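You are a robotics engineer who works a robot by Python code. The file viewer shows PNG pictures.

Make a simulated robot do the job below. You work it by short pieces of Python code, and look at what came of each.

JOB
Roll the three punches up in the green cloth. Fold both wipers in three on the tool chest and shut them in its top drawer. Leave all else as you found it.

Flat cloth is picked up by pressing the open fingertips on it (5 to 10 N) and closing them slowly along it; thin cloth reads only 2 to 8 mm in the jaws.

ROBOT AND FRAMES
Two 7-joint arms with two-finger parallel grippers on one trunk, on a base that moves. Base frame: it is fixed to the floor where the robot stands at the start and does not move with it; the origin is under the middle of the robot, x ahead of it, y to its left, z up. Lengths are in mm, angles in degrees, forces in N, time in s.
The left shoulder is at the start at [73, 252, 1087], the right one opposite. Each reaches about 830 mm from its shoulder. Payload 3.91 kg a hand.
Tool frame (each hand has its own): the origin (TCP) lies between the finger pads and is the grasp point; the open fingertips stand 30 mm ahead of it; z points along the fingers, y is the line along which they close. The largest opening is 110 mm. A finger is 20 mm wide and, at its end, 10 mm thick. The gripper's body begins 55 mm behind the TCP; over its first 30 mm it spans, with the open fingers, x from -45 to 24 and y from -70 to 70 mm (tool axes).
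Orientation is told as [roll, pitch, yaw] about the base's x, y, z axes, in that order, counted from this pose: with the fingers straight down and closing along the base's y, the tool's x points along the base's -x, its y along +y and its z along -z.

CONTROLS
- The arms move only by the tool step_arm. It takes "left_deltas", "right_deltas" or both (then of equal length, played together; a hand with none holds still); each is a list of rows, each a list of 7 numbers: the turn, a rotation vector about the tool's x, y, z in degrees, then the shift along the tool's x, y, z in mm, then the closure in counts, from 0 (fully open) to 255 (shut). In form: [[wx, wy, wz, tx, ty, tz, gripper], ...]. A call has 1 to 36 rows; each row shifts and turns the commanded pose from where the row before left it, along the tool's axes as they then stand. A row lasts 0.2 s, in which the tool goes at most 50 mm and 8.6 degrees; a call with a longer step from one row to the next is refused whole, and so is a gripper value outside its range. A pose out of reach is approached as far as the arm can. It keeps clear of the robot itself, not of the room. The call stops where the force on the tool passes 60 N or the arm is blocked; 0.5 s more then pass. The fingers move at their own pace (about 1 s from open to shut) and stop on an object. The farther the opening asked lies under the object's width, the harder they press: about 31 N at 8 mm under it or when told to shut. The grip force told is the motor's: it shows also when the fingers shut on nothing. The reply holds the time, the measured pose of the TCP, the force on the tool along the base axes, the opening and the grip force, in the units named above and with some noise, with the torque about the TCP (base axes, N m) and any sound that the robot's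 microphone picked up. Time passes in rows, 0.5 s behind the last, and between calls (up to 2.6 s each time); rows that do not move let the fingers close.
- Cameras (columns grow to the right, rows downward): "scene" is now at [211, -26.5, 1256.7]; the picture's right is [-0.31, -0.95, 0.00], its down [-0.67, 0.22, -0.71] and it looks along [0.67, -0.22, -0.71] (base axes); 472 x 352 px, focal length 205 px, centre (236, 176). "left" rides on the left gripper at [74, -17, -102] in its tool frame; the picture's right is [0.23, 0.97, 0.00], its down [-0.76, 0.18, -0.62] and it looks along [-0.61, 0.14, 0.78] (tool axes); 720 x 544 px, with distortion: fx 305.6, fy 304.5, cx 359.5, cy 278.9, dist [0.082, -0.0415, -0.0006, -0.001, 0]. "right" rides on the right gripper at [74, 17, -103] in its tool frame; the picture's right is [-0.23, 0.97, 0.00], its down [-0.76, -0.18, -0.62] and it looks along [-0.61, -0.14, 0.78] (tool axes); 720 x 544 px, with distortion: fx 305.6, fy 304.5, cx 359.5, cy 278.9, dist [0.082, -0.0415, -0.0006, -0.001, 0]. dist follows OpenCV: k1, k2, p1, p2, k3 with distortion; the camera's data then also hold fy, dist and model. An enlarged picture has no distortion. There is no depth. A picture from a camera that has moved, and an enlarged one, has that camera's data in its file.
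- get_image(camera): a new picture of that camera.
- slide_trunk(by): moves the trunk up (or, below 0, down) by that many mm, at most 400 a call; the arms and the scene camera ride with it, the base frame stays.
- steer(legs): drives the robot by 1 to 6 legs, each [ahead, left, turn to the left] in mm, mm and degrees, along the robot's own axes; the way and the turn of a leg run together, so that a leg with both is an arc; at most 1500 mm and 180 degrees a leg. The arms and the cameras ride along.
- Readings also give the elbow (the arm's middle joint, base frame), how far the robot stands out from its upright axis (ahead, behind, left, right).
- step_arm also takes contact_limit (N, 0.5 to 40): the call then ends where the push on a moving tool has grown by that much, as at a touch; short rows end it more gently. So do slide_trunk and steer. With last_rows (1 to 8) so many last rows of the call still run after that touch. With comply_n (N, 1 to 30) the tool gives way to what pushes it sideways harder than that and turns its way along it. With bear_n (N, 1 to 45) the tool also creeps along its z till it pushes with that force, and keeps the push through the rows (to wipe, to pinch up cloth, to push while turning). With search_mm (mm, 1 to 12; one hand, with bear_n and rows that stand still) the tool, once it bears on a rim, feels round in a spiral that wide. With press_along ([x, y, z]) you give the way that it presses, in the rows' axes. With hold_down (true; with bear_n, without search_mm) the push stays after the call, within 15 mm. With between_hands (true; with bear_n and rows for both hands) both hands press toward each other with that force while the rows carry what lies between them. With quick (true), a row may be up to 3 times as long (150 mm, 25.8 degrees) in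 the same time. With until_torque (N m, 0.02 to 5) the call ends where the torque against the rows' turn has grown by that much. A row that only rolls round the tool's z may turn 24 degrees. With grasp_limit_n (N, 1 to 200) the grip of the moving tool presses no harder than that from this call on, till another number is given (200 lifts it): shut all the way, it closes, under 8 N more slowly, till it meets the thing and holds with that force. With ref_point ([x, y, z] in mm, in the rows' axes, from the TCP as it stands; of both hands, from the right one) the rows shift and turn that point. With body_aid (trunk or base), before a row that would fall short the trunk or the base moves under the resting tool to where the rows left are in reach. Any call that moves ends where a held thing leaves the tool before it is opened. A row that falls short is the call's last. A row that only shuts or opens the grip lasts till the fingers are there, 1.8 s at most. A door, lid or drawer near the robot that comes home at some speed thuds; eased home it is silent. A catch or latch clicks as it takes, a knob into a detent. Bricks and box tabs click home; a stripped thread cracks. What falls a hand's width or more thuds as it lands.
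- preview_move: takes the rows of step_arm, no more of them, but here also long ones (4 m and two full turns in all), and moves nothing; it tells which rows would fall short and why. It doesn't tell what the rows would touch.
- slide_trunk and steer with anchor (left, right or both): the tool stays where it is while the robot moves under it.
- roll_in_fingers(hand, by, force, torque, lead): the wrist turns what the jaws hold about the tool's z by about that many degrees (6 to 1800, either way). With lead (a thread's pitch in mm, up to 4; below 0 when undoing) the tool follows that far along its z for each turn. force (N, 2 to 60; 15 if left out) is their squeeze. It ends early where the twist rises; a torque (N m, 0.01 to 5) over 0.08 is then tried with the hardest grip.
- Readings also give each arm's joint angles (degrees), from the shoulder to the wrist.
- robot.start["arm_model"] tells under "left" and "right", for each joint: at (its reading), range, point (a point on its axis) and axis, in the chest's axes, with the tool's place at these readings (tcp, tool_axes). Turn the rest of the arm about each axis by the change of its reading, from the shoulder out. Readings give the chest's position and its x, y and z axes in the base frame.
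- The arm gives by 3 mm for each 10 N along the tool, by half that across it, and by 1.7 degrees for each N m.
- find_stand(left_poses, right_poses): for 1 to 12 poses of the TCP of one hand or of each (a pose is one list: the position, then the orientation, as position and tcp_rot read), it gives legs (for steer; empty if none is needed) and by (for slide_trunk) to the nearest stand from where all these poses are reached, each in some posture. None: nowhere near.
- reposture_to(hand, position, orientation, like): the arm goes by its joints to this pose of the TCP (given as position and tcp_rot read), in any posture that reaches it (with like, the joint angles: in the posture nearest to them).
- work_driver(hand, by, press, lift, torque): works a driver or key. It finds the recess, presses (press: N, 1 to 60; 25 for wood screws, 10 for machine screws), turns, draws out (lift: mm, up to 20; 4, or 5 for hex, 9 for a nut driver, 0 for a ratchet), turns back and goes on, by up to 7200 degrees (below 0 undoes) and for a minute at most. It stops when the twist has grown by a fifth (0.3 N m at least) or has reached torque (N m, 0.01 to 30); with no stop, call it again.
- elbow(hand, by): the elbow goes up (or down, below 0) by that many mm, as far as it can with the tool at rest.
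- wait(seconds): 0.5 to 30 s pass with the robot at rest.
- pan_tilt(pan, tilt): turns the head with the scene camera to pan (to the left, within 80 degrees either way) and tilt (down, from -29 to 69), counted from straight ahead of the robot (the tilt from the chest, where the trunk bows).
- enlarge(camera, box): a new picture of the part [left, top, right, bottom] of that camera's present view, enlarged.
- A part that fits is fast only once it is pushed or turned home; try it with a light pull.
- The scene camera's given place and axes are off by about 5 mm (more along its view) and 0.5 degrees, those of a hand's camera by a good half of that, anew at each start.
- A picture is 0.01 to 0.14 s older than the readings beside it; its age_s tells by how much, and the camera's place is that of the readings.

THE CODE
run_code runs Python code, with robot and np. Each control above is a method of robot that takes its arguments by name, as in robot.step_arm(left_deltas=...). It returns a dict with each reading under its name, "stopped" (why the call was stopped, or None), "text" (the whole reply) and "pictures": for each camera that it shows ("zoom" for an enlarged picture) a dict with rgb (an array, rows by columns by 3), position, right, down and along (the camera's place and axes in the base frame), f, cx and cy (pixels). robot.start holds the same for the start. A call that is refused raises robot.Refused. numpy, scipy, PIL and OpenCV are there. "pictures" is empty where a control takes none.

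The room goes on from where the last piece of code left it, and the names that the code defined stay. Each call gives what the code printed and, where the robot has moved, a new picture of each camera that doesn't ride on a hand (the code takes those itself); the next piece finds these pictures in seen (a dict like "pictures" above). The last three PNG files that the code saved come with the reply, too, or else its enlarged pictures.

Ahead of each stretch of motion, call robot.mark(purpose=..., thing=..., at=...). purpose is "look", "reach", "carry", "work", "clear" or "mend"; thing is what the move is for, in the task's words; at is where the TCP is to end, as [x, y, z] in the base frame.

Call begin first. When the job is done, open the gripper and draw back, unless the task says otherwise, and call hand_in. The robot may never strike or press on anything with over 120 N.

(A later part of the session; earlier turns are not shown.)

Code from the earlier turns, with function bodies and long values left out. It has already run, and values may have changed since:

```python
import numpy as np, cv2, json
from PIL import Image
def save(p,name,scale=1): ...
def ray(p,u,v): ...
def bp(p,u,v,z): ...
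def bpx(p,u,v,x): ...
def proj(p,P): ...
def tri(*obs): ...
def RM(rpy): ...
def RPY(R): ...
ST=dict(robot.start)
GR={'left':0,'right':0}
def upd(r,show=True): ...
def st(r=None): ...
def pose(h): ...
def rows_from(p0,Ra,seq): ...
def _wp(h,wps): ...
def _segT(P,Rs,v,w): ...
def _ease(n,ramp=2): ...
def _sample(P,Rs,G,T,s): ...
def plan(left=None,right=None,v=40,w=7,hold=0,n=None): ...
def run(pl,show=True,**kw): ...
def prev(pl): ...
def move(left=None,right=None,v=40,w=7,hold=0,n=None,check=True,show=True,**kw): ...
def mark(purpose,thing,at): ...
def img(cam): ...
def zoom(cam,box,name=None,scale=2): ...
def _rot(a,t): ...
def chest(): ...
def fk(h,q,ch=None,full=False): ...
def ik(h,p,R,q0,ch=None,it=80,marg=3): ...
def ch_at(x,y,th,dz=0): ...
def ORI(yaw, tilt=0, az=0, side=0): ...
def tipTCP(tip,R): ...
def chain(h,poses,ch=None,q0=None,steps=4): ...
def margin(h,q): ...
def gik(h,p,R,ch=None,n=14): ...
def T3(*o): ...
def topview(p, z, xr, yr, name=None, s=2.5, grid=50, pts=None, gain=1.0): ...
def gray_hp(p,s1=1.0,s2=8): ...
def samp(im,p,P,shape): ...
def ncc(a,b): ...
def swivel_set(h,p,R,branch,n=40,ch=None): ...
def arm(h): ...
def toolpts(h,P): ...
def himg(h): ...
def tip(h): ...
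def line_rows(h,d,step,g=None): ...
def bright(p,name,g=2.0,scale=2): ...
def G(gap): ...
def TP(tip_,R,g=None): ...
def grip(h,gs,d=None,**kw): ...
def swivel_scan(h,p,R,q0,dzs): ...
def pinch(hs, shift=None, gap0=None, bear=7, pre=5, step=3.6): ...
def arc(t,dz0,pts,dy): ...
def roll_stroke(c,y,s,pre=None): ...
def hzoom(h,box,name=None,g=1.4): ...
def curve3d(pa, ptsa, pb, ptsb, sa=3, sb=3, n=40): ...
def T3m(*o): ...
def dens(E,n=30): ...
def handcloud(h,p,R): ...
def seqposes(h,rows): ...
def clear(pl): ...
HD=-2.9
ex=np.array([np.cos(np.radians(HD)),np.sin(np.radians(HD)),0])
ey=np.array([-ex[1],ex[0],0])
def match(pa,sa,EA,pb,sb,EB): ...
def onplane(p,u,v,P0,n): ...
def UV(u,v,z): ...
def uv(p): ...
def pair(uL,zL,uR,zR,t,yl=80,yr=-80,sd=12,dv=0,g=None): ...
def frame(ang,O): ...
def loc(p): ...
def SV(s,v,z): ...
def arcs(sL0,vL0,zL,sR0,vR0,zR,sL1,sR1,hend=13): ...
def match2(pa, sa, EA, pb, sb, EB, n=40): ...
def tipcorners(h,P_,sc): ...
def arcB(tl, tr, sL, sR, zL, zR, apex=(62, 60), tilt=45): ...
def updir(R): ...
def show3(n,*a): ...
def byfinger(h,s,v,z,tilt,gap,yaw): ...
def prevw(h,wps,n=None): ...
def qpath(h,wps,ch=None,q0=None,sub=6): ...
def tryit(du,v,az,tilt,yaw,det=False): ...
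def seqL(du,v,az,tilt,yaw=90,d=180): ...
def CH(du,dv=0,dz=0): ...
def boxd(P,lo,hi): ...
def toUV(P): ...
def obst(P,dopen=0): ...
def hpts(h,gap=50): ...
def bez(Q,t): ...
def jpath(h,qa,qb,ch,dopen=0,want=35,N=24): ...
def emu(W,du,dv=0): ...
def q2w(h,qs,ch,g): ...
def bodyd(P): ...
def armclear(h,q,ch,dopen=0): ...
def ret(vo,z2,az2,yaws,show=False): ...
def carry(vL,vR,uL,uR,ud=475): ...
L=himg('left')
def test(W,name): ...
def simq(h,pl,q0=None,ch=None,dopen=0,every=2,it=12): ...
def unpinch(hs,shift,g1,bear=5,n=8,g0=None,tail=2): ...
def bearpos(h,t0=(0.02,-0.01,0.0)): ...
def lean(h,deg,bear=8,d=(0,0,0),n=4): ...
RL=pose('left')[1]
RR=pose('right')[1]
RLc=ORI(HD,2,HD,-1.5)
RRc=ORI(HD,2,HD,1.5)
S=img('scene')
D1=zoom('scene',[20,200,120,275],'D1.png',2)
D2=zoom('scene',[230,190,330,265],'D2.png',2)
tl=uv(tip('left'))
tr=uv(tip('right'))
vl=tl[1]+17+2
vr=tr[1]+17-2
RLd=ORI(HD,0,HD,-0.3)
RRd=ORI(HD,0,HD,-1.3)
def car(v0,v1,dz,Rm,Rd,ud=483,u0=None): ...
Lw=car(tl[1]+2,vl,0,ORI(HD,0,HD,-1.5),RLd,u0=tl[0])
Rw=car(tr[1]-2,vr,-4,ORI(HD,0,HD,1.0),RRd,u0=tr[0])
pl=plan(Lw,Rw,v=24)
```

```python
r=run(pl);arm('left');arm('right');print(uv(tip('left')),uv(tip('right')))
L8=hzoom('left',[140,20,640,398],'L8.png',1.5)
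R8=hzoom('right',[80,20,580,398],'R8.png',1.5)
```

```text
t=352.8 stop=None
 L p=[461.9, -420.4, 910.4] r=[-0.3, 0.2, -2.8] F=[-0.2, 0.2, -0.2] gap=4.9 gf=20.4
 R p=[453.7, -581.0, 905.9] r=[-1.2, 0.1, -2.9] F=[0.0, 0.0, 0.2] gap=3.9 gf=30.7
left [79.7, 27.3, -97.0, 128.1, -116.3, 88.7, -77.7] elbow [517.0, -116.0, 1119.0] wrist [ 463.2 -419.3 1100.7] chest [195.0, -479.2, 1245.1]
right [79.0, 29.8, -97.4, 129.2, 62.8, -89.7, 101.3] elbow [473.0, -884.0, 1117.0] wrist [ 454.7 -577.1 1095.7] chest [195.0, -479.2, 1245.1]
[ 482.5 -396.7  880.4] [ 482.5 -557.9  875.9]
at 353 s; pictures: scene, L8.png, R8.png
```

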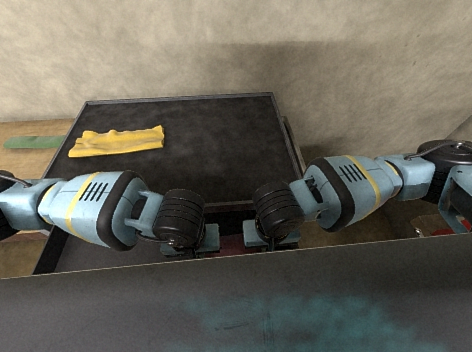

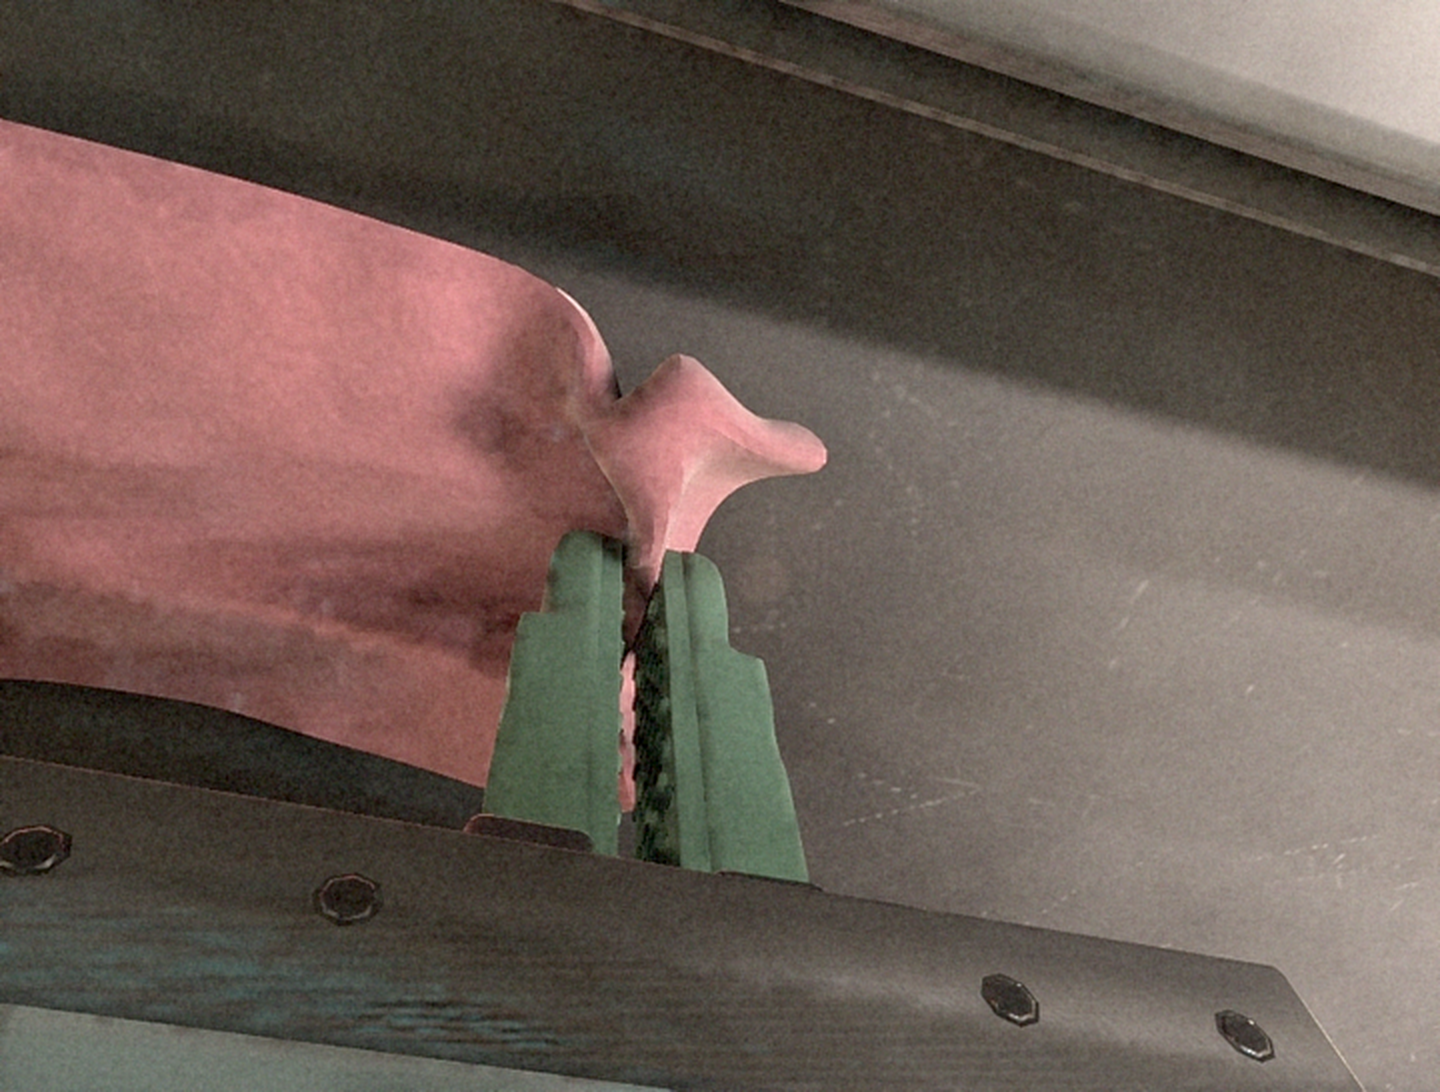

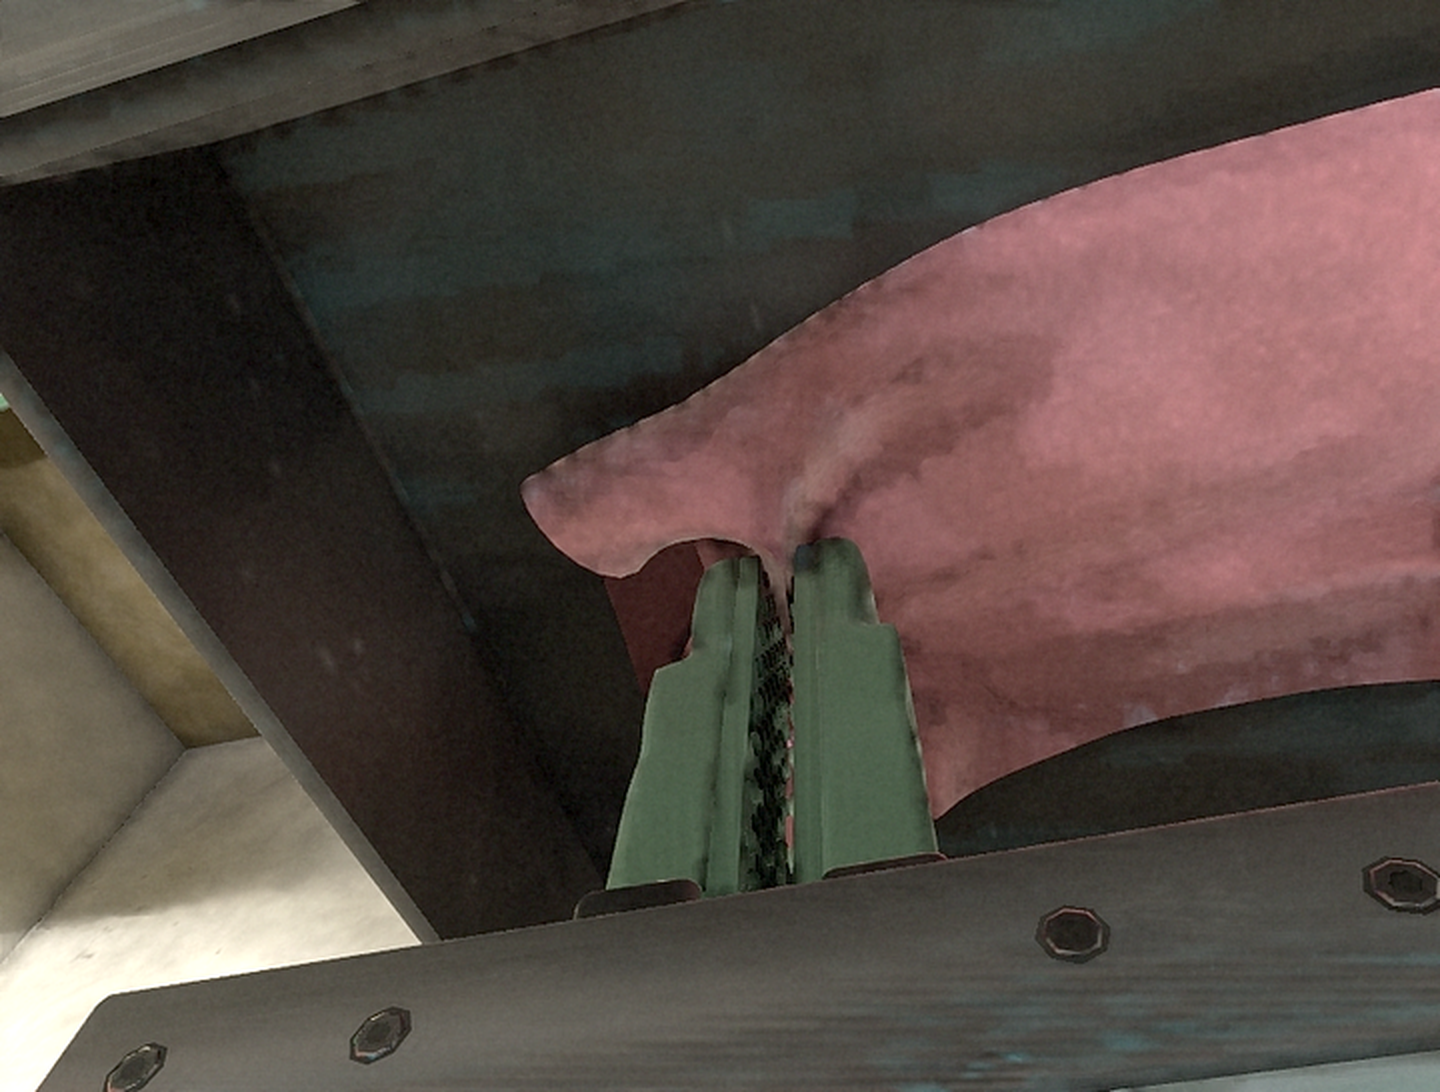

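```python
def rowsd(h,d,n,g=None):
    p,R=pose(h);t=R.T@np.array(d,float)/n;return [[0,0,0,*map(float,t),float(GR[h] if g is None else g)]]*n
r=run({'left_deltas':rowsd('left',[0,0,-8],3)+rowsd('left',[0,0,0],4),'right_deltas':rowsd('right',[0,0,-8],3)+rowsd('right',[0,0,0],4)},bear_n=5)
print(uv(tip('left')),uv(tip('right')))
L8=hzoom('left',[140,20,640,398],'L8.png',1.5)
R8=hzoom('right',[80,20,580,398],'R8.png',1.5)
```

```text
t=354.5 stop=None
 L p=[462.4, -420.3, 890.8] r=[-0.3, 0.3, -2.7] F=[-0.2, 0.2, 0.9] gap=4.9 gf=20.5
 R p=[453.6, -581.0, 887.0] r=[-1.1, 0.2, -2.9] F=[0.1, -0.6, 3.1] gap=3.9 gf=30.6
[ 482.9 -396.5  860.8] [ 482.3 -557.9  857. ]
at 355 s; pictures: scene, L8.png, R8.png
```

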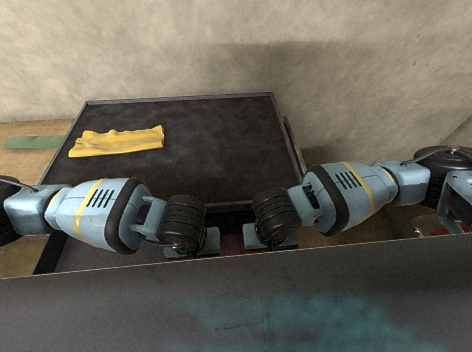

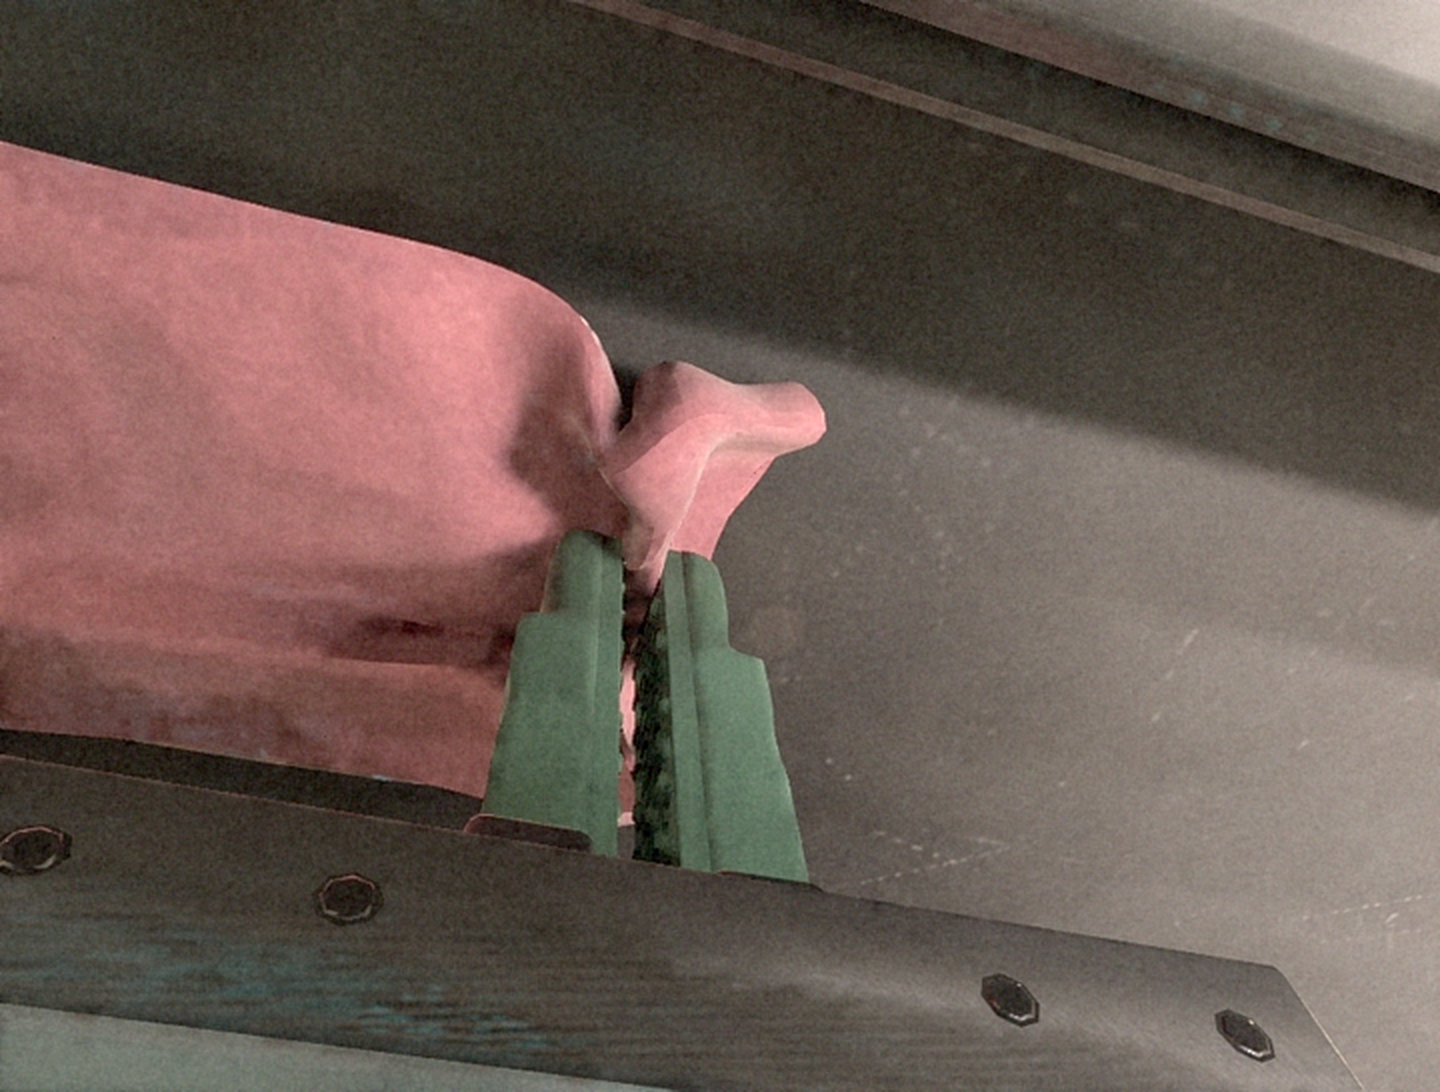

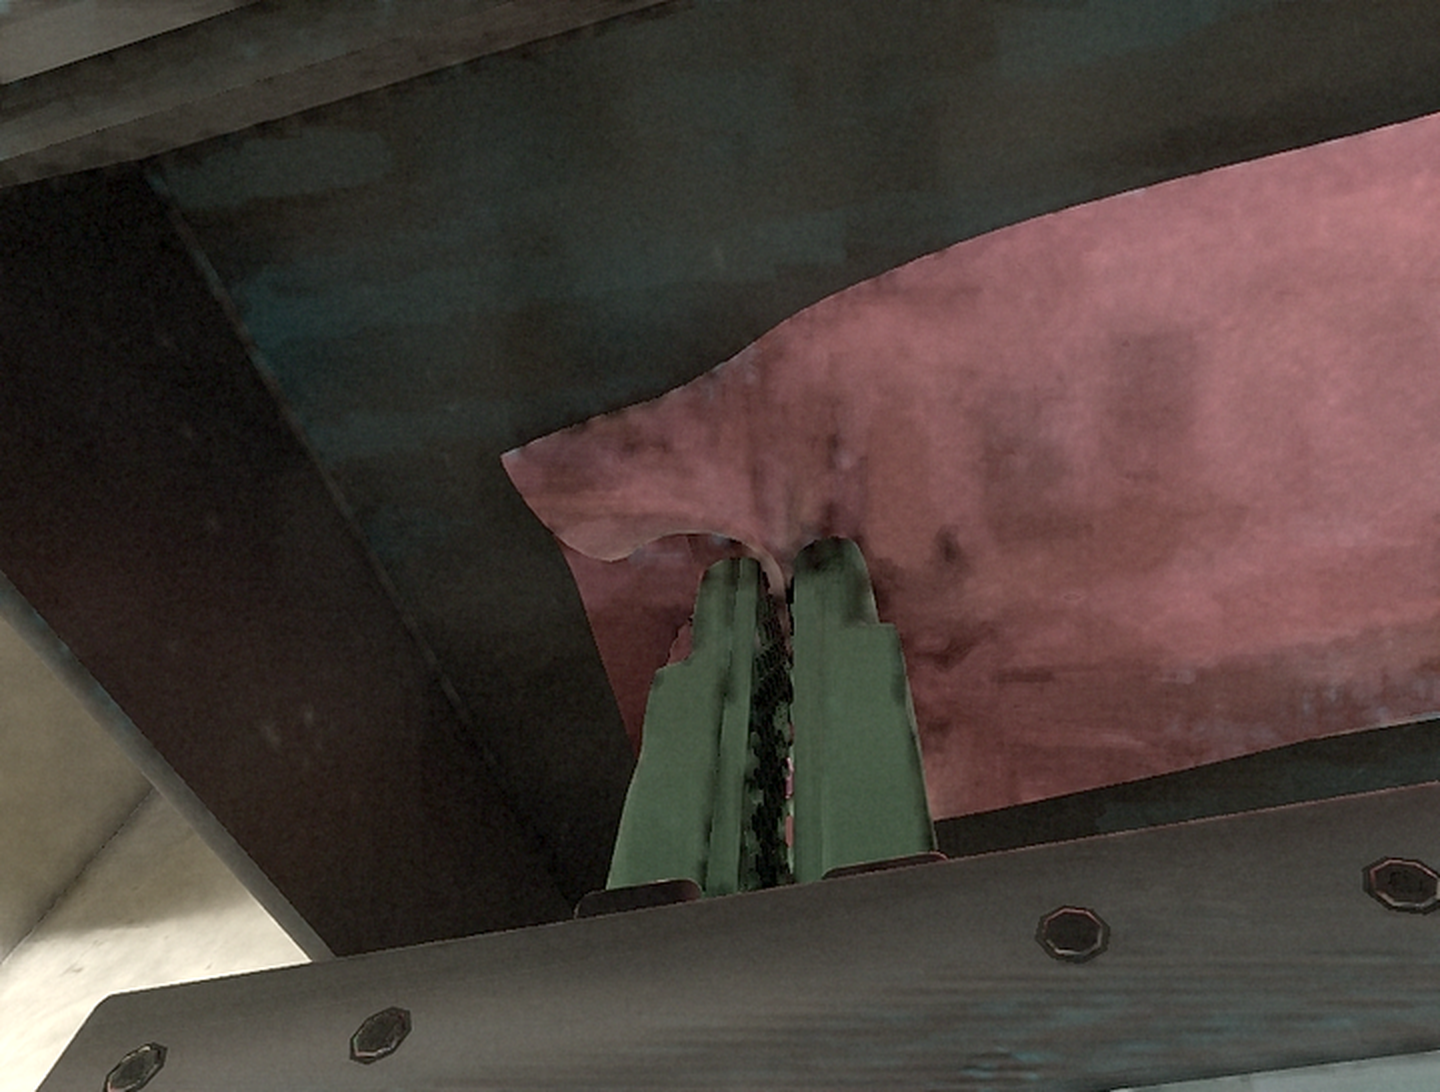

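```python
def unpinch(hs,shift,g1,bear=5,n=8,pre=2,tail=1):
    out={}
    for h in hs:
        p,R=pose(h);d=R.T@np.array(shift[h],float);ga=ST[h+'_finger_gap']
        rows=[[0,0,0,0,0,0,float(GR[h])]]*pre
        for i in range(n):
            g=max(12,ga+(g1-ga)*(i+1)/n)
            rows.append([0,0,0,*map(float,d/n),float(G(g)) if i>0 else float(GR[h])])
        rows+=[[0,0,0,0,0,0,float(G(g1))]]*tail
        out[h+'_deltas']=rows
    r=robot.step_arm(**out,bear_n=bear);upd(r)
    for h in hs: GR[h]=G(g1)
    return r
mark('work','pink wiper',pose('left')[0]+16*ey)
r=unpinch(['left','right'],{'left':16*ey,'right':-16*ey},41,bear=5)
print(uv(tip('left')),uv(tip('right')))
L8=hzoom('left',[140,20,640,398],'L8.png',1.5)
R8=hzoom('right',[80,20,580,398],'R8.png',1.5)
```

```text
t=357.0 stop=None
 L p=[462.6, -405.2, 888.1] r=[-0.1, 0.1, -2.9] F=[-0.4, -1.3, 5.7] gap=39.8 gf=0.1
 R p=[452.4, -596.0, 884.7] r=[-1.0, 0.0, -2.9] F=[0.4, 1.3, 5.5] gap=40.3 gf=0.3
[ 482.5 -381.3  858.1] [ 482.  -572.9  854.7]
at 357 s; pictures: scene, L8.png, R8.png
```

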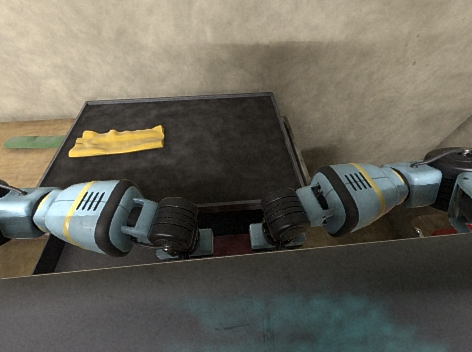

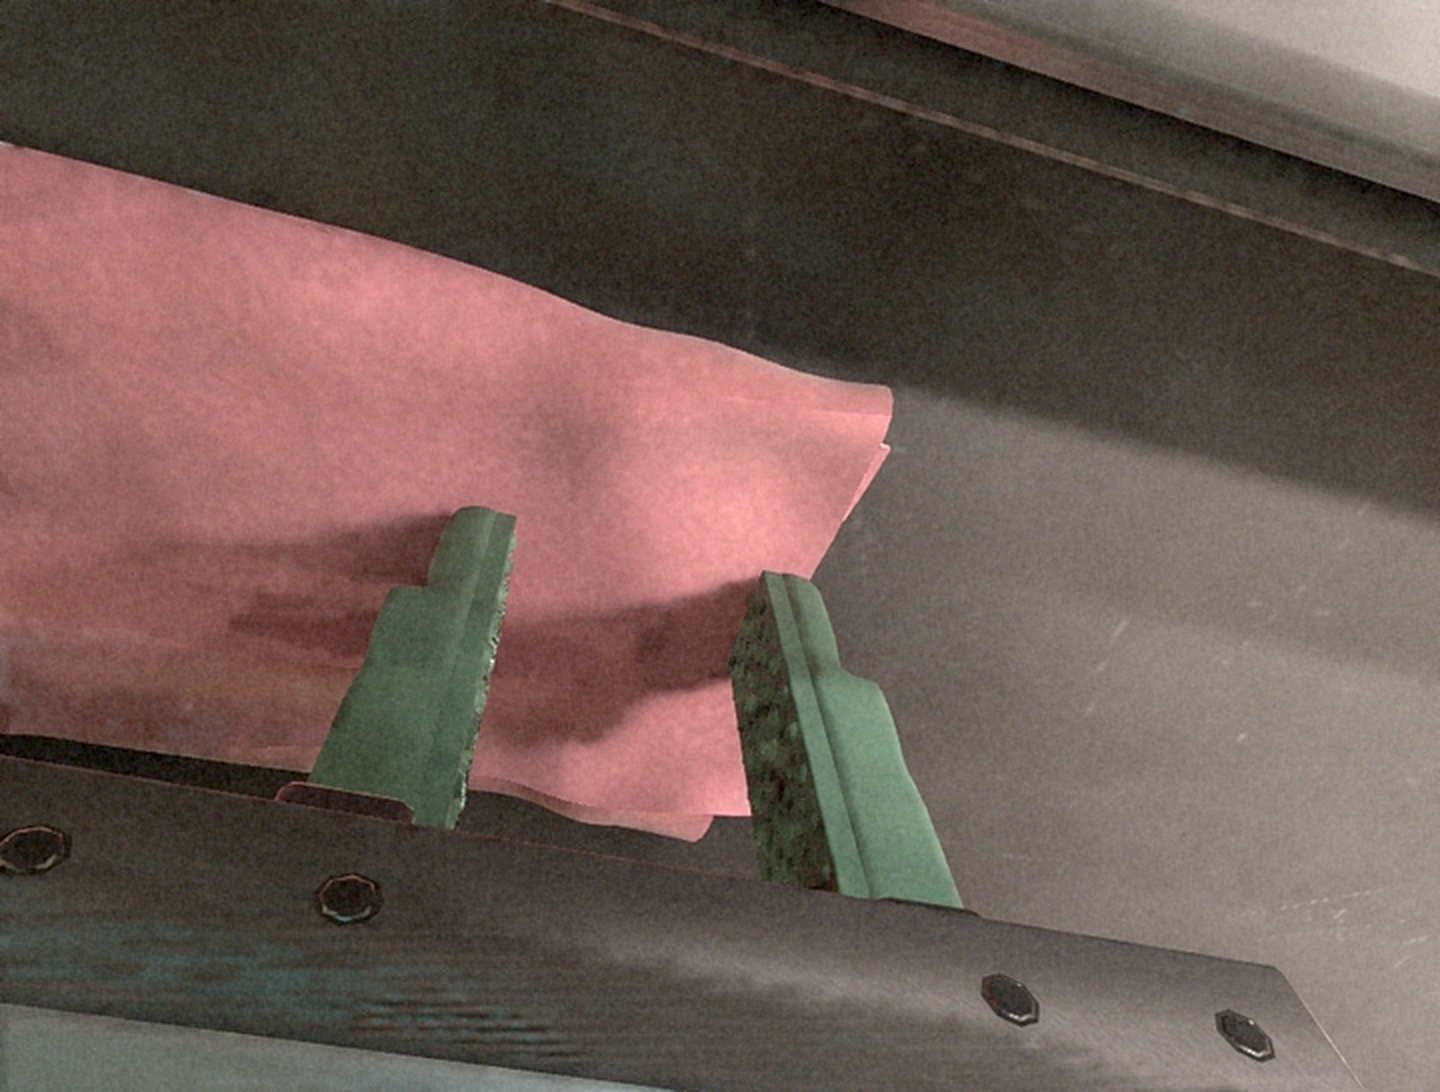

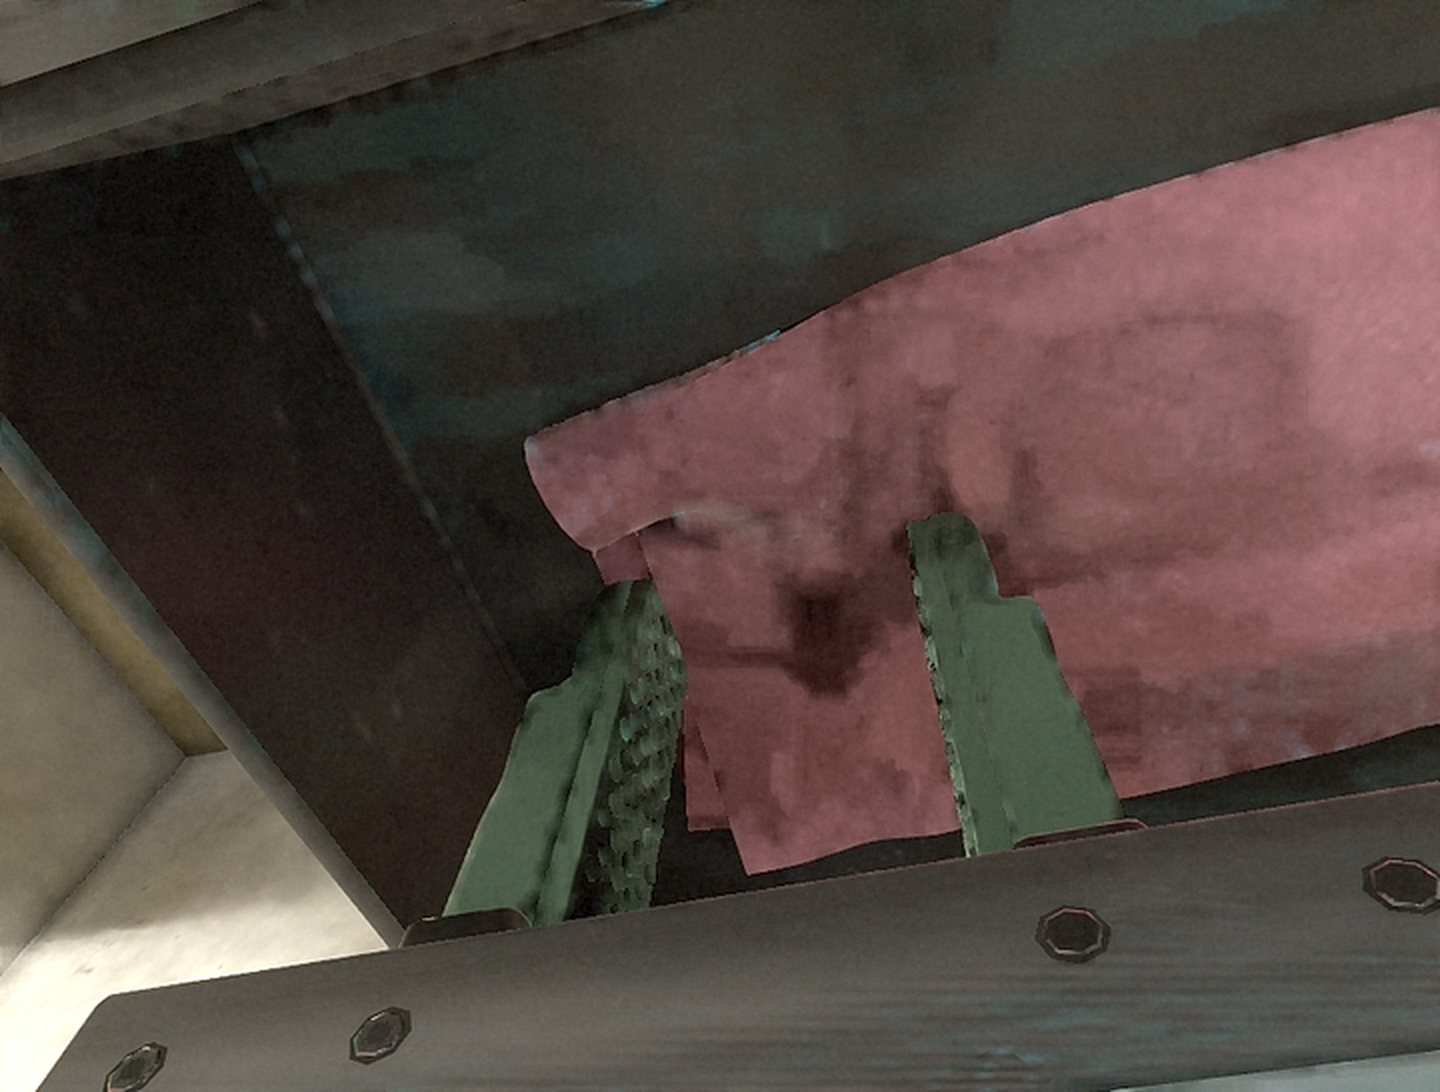

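```python
tl=tip('left');tr=tip('right')
Lw=[TP(tl+[0,0,25],pose('left')[1],G(41)),TP(tl+[0,0,135]+6*ex,ORI(HD,0,HD),G(41))]
Rw=[TP(tr+[0,0,25],pose('right')[1],G(41)),TP(tr+[0,0,135]+6*ex,ORI(HD,0,HD,-1),G(41))]
mark('clear','pink wiper',Lw[-1][0])
move(Lw,Rw,v=28)
L7=himg('left');bright(L7,'L7.png',1.5)
R7=himg('right');bright(R7,'R7.png',1.5)
a=topview(L7,864,(405,580),(-680,-330),None,s=3,gain=1.5);b=topview(R7,860,(405,580),(-680,-330),None,s=3,gain=1.5)
Image.fromarray(np.vstack([a,b])).save('T.png')
```

```text
t=359.0 stop=None
 L p=[468.4, -404.4, 1021.8] r=[0.0, 0.1, -2.9] F=[-0.5, 0.3, -0.2] gap=40.3 gf=0.1
 R p=[459.3, -597.2, 1018.5] r=[-1.5, 0.1, -2.9] F=[-0.1, 0.0, 0.2] gap=40.3 gf=0.1
at 359 s; pictures: scene, L7.png, R7.png, T.png
```

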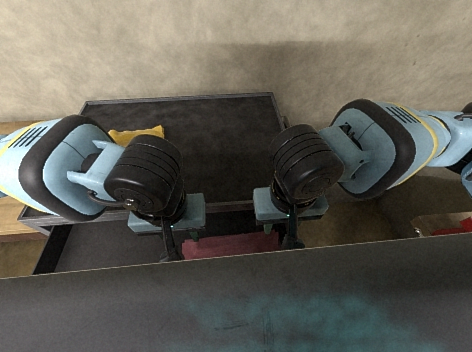

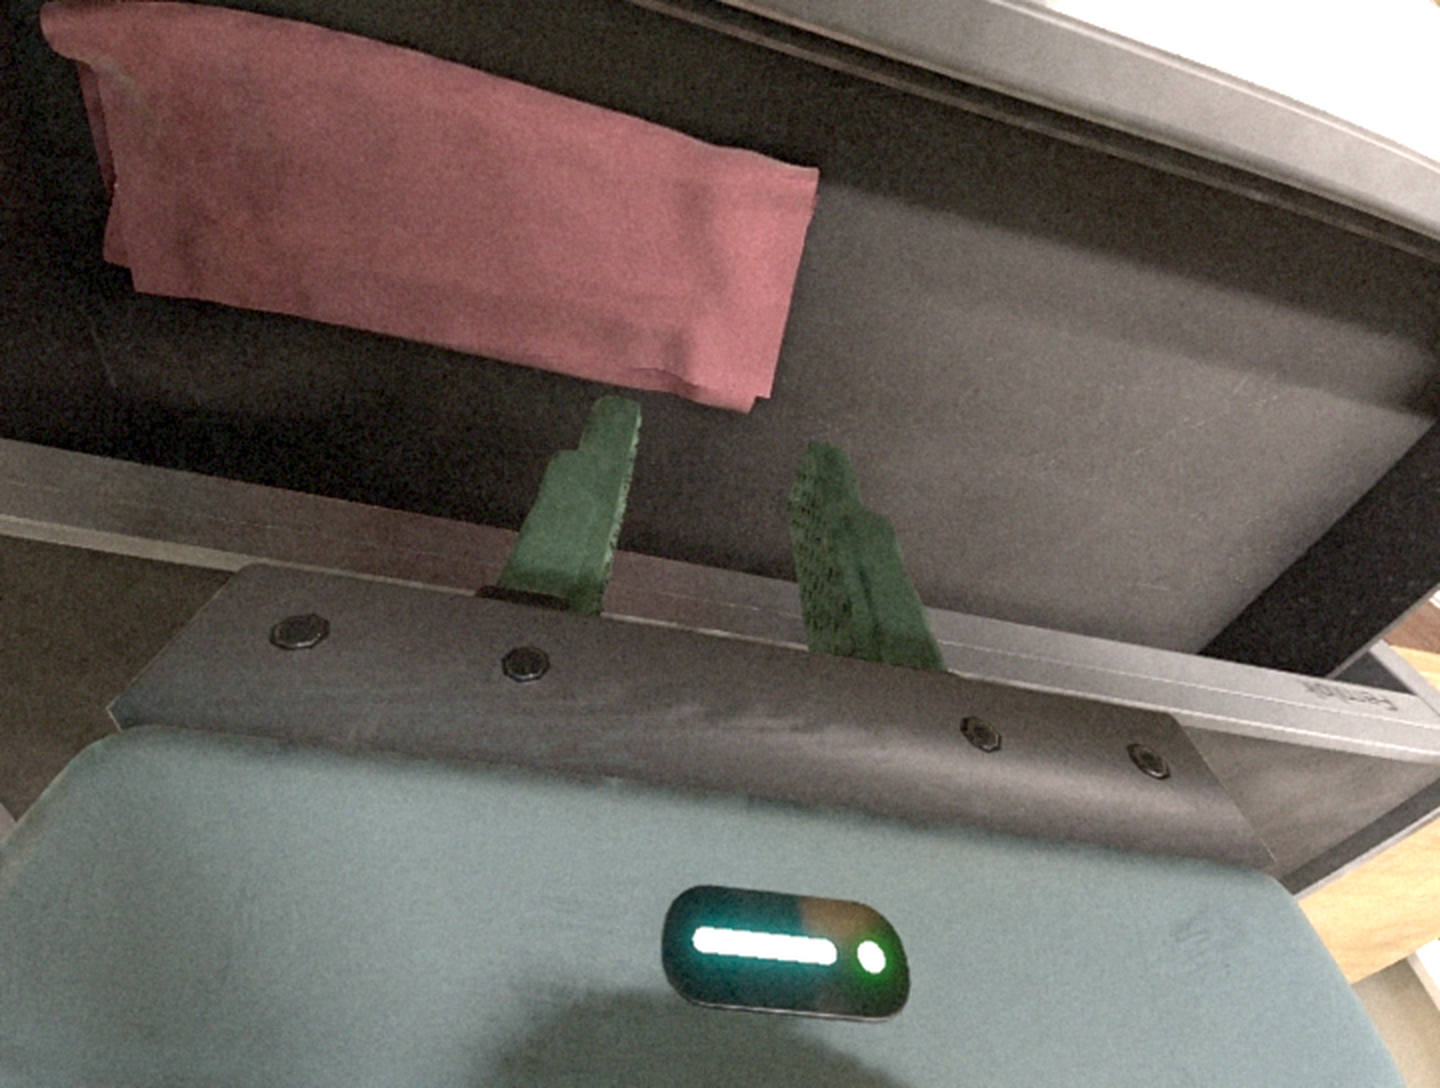

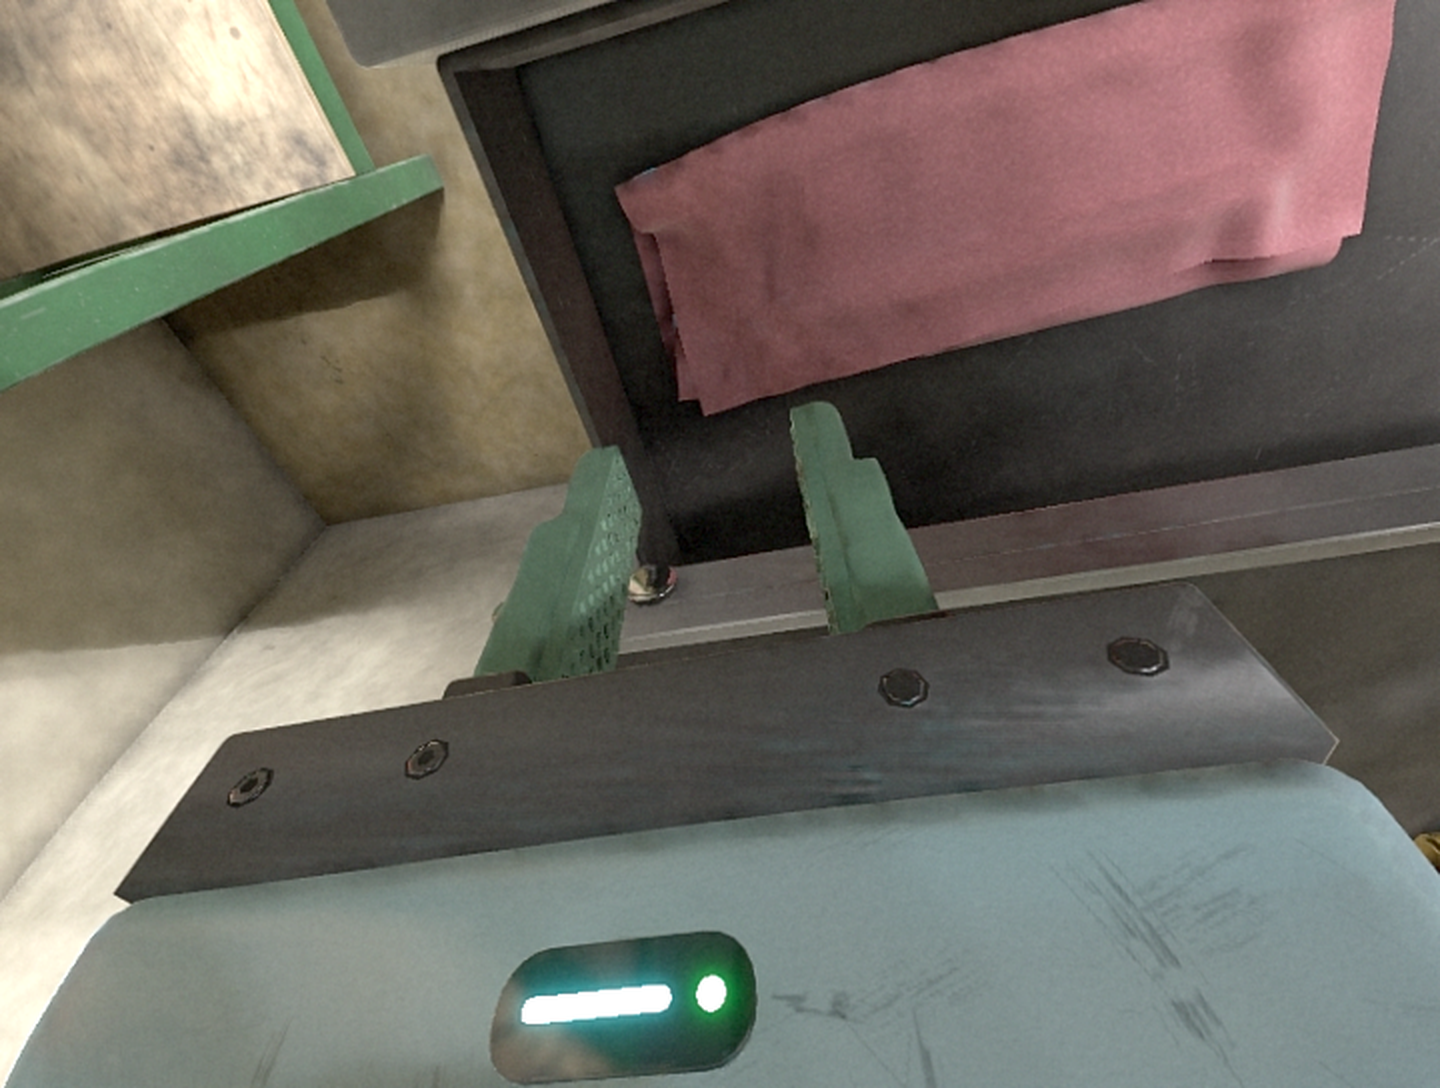

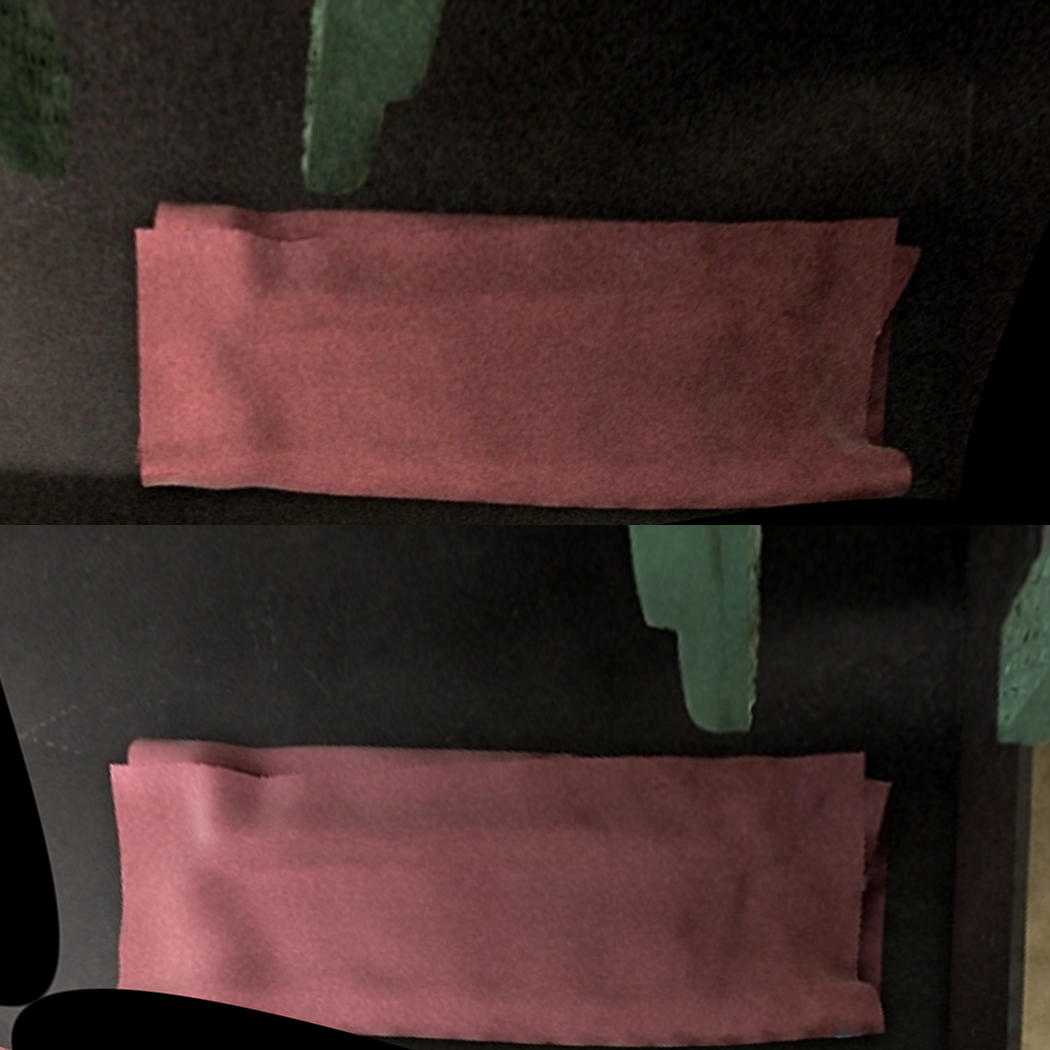

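```python
mark('reach','yellow wiper',UV(810,-72,1000))
r=robot.steer(legs=[[0,290,0]]);upd(r)
print(ST['robot x, y, heading'],uv([*ST['robot x, y, heading'][:2],0]),uv(tip('left')),uv(tip('right')))
S=img('scene')
c=proj(S,UV(810,-165,968));print(c)
Y=zoom('scene',[c[0]-60,c[1]-45,c[0]+60,c[1]+45],'Y.png',2)
L7=himg('left');bright(L7,'L7.png',1.3)
```

```text
t=362.3 stop=None
 L p=[484.4, -108.5, 1021.8] r=[0.0, 0.1, -3.4] F=[-0.6, 0.2, -0.2] gap=40.3 gf=0.2
 R p=[473.6, -301.1, 1018.1] r=[-1.5, 0.1, -3.5] F=[0.1, -0.3, 0.1] gap=40.3 gf=0.0
[209.8, -179.9, -3.1] [ 218.6 -169.1    0. ] [489.2 -83.9 991.8] [ 488.2 -277.5  988.1]
[218.  136.5]
at 362 s; pictures: scene, Y.png, L7.png
```

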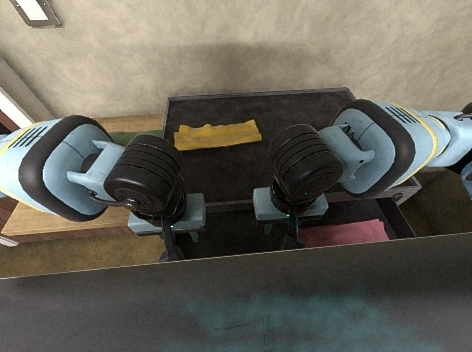

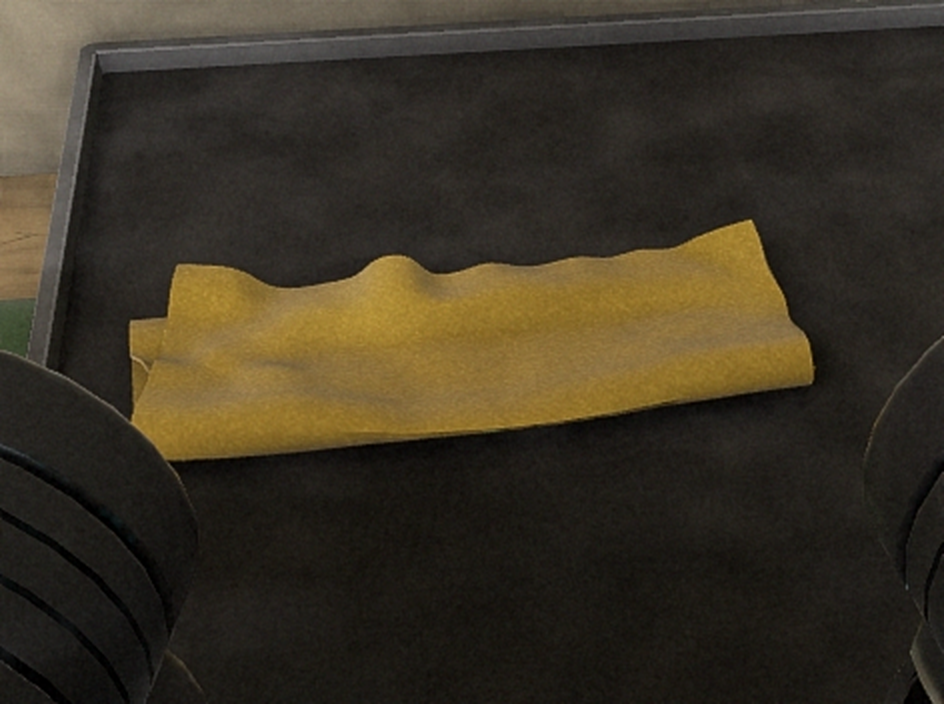

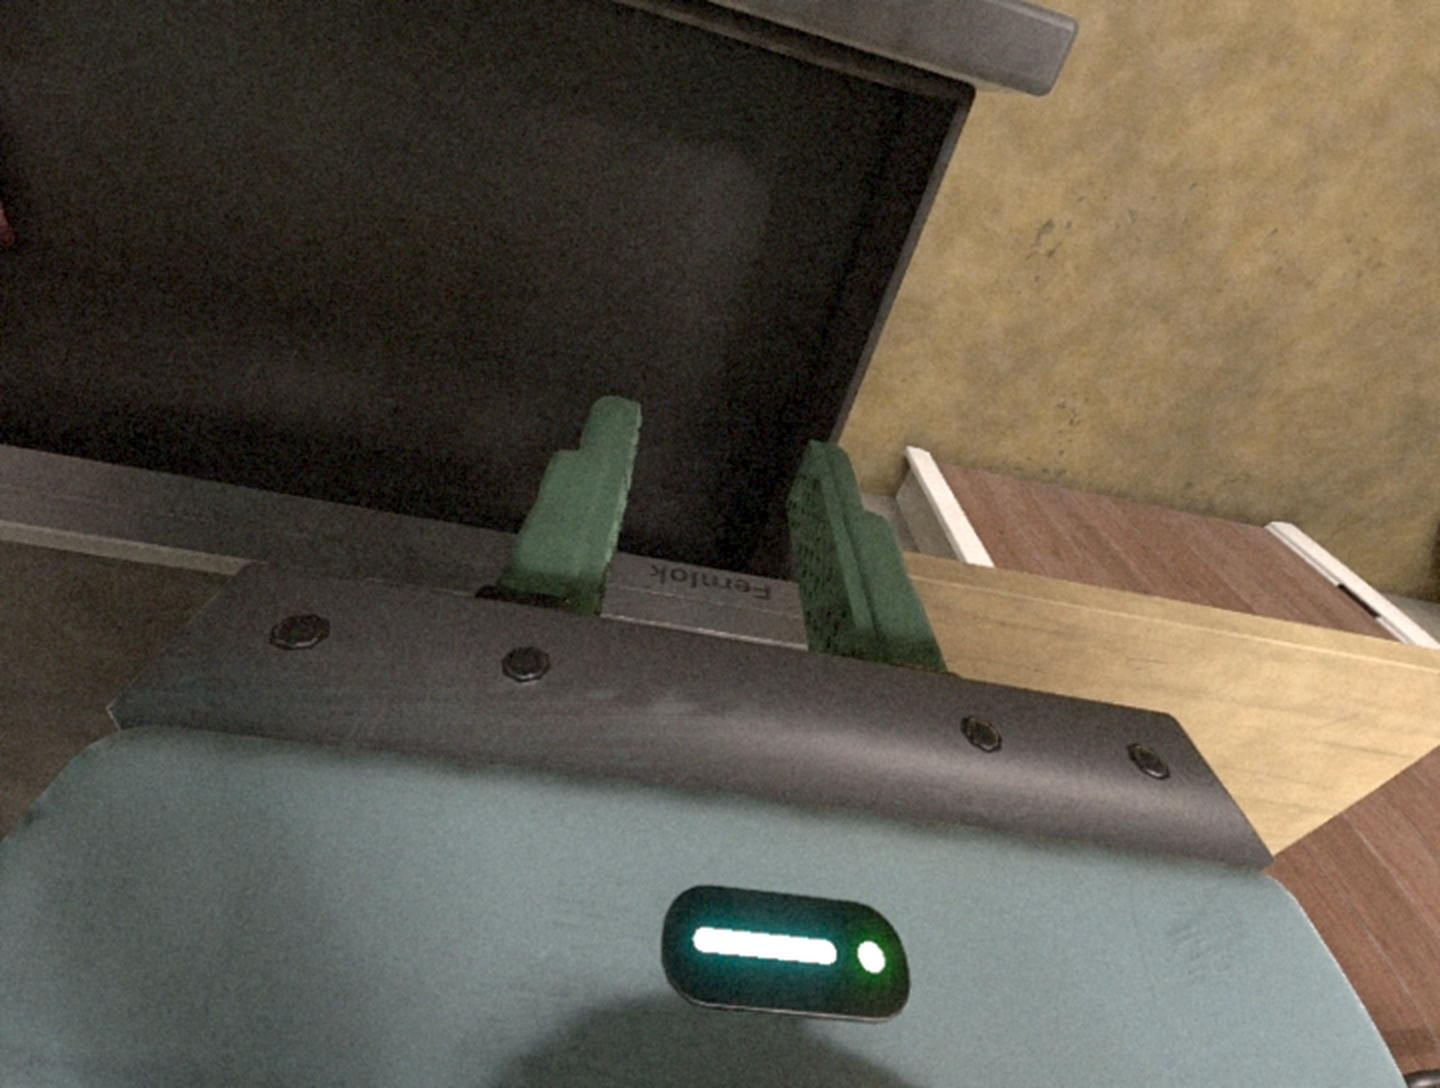

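```python
for n,(u,v),z in [('nearL',(165,460),970),('nearM',(480,432),970),('nearR',(813,384),970),('farfoldL',(130,320),970),('hemL',(177,265),980),('hemL2',(280,287),972),('hemM',(530,265),975),('hemR',(752,220),985),('sideL',(133,420),975),('sideR',(790,318),972)]:
    print(n,uv(bp(Y,u/2,v/2,z)))
print('FL rim',uv(bp(Y,82/2,47/2,975)))
for n,(a,b),z in [('wall L top',(970,95),917),('wall L top2',(838,440),917),('front inner',(800,55),934),('pink end',(10,240),864)]:
    print(n,uv(bp(L7,a/2,b/2,z)))
```

```text
nearL [760.1 -48.1 970. ]
nearM [ 763.6 -166.3  970. ]
nearR [ 777.4 -296.6  970. ]
farfoldL [839.1 -28.6 970. ]
hemL [858.9 -48.2 980. ]
hemL2 [851.  -88.6 972. ]
hemM [ 851.5 -191.   975. ]
hemR [ 859.  -283.4  985. ]
sideL [777.1 -36.1 975. ]
sideR [ 813.3 -293.1  972. ]
FL rim [1024.4    7.8  975. ]
wall L top [409.8 -33.2 917. ]
wall L top2 [512.5 -32.5 917. ]
front inner [412.1 -81.3 934. ]
pink end [ 527.7 -348.3  864. ]
at 362 s; pictures: none, as the robot has not moved
```

```python
AY=HD+5
RLy=ORI(AY,1,AY,0);RRy=ORI(AY,1,AY,-1.2)
Lw=[TP(UV(560,-80,1018),ORI(HD+1,0,HD),G(41)),TP(UV(740,-74,1020),RLy,G(41)),TP(UV(801,-72,1003),RLy,G(41))]
Rw=[TP(UV(565,-273,1014),ORI(HD+1,0,HD,-1.2),G(41)),TP(UV(755,-262,1016),RRy,G(41)),TP(UV(818,-259,1000),RRy,G(41))]
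pl=plan(Lw,Rw,v=36);clear(pl)
move(Lw,Rw,v=36)
T0={h:np.array(ST[h+'_torque']) for h in('left','right')};print(T0)
L8=hzoom('left',[180,40,600,357],'L8.png',1.2)
R8=hzoom('right',[120,40,540,357],'R8.png',1.2)
```

```text
clear [50, 51, 51, 50, 50, 49, 48, 47, 46, 46, 45, 45]
span [194, 194, 193, 193, 192, 191, 190, 189, 189, 188, 188, 188]
t=365.8 stop=None
 L p=[795.4, -111.9, 1033.8] r=[0.2, -1.2, 1.8] F=[-0.1, 0.4, 0.0] gap=40.3 gf=0.1
 R p=[803.4, -298.2, 1030.6] r=[-1.4, -1.1, 1.9] F=[0.1, -0.1, 0.2] gap=40.3 gf=0.0
{'left': array([-0.1, -0. , -0. ]), 'right': array([ 0., -0., -0.])}
at 366 s; pictures: scene, L8.png, R8.png
```

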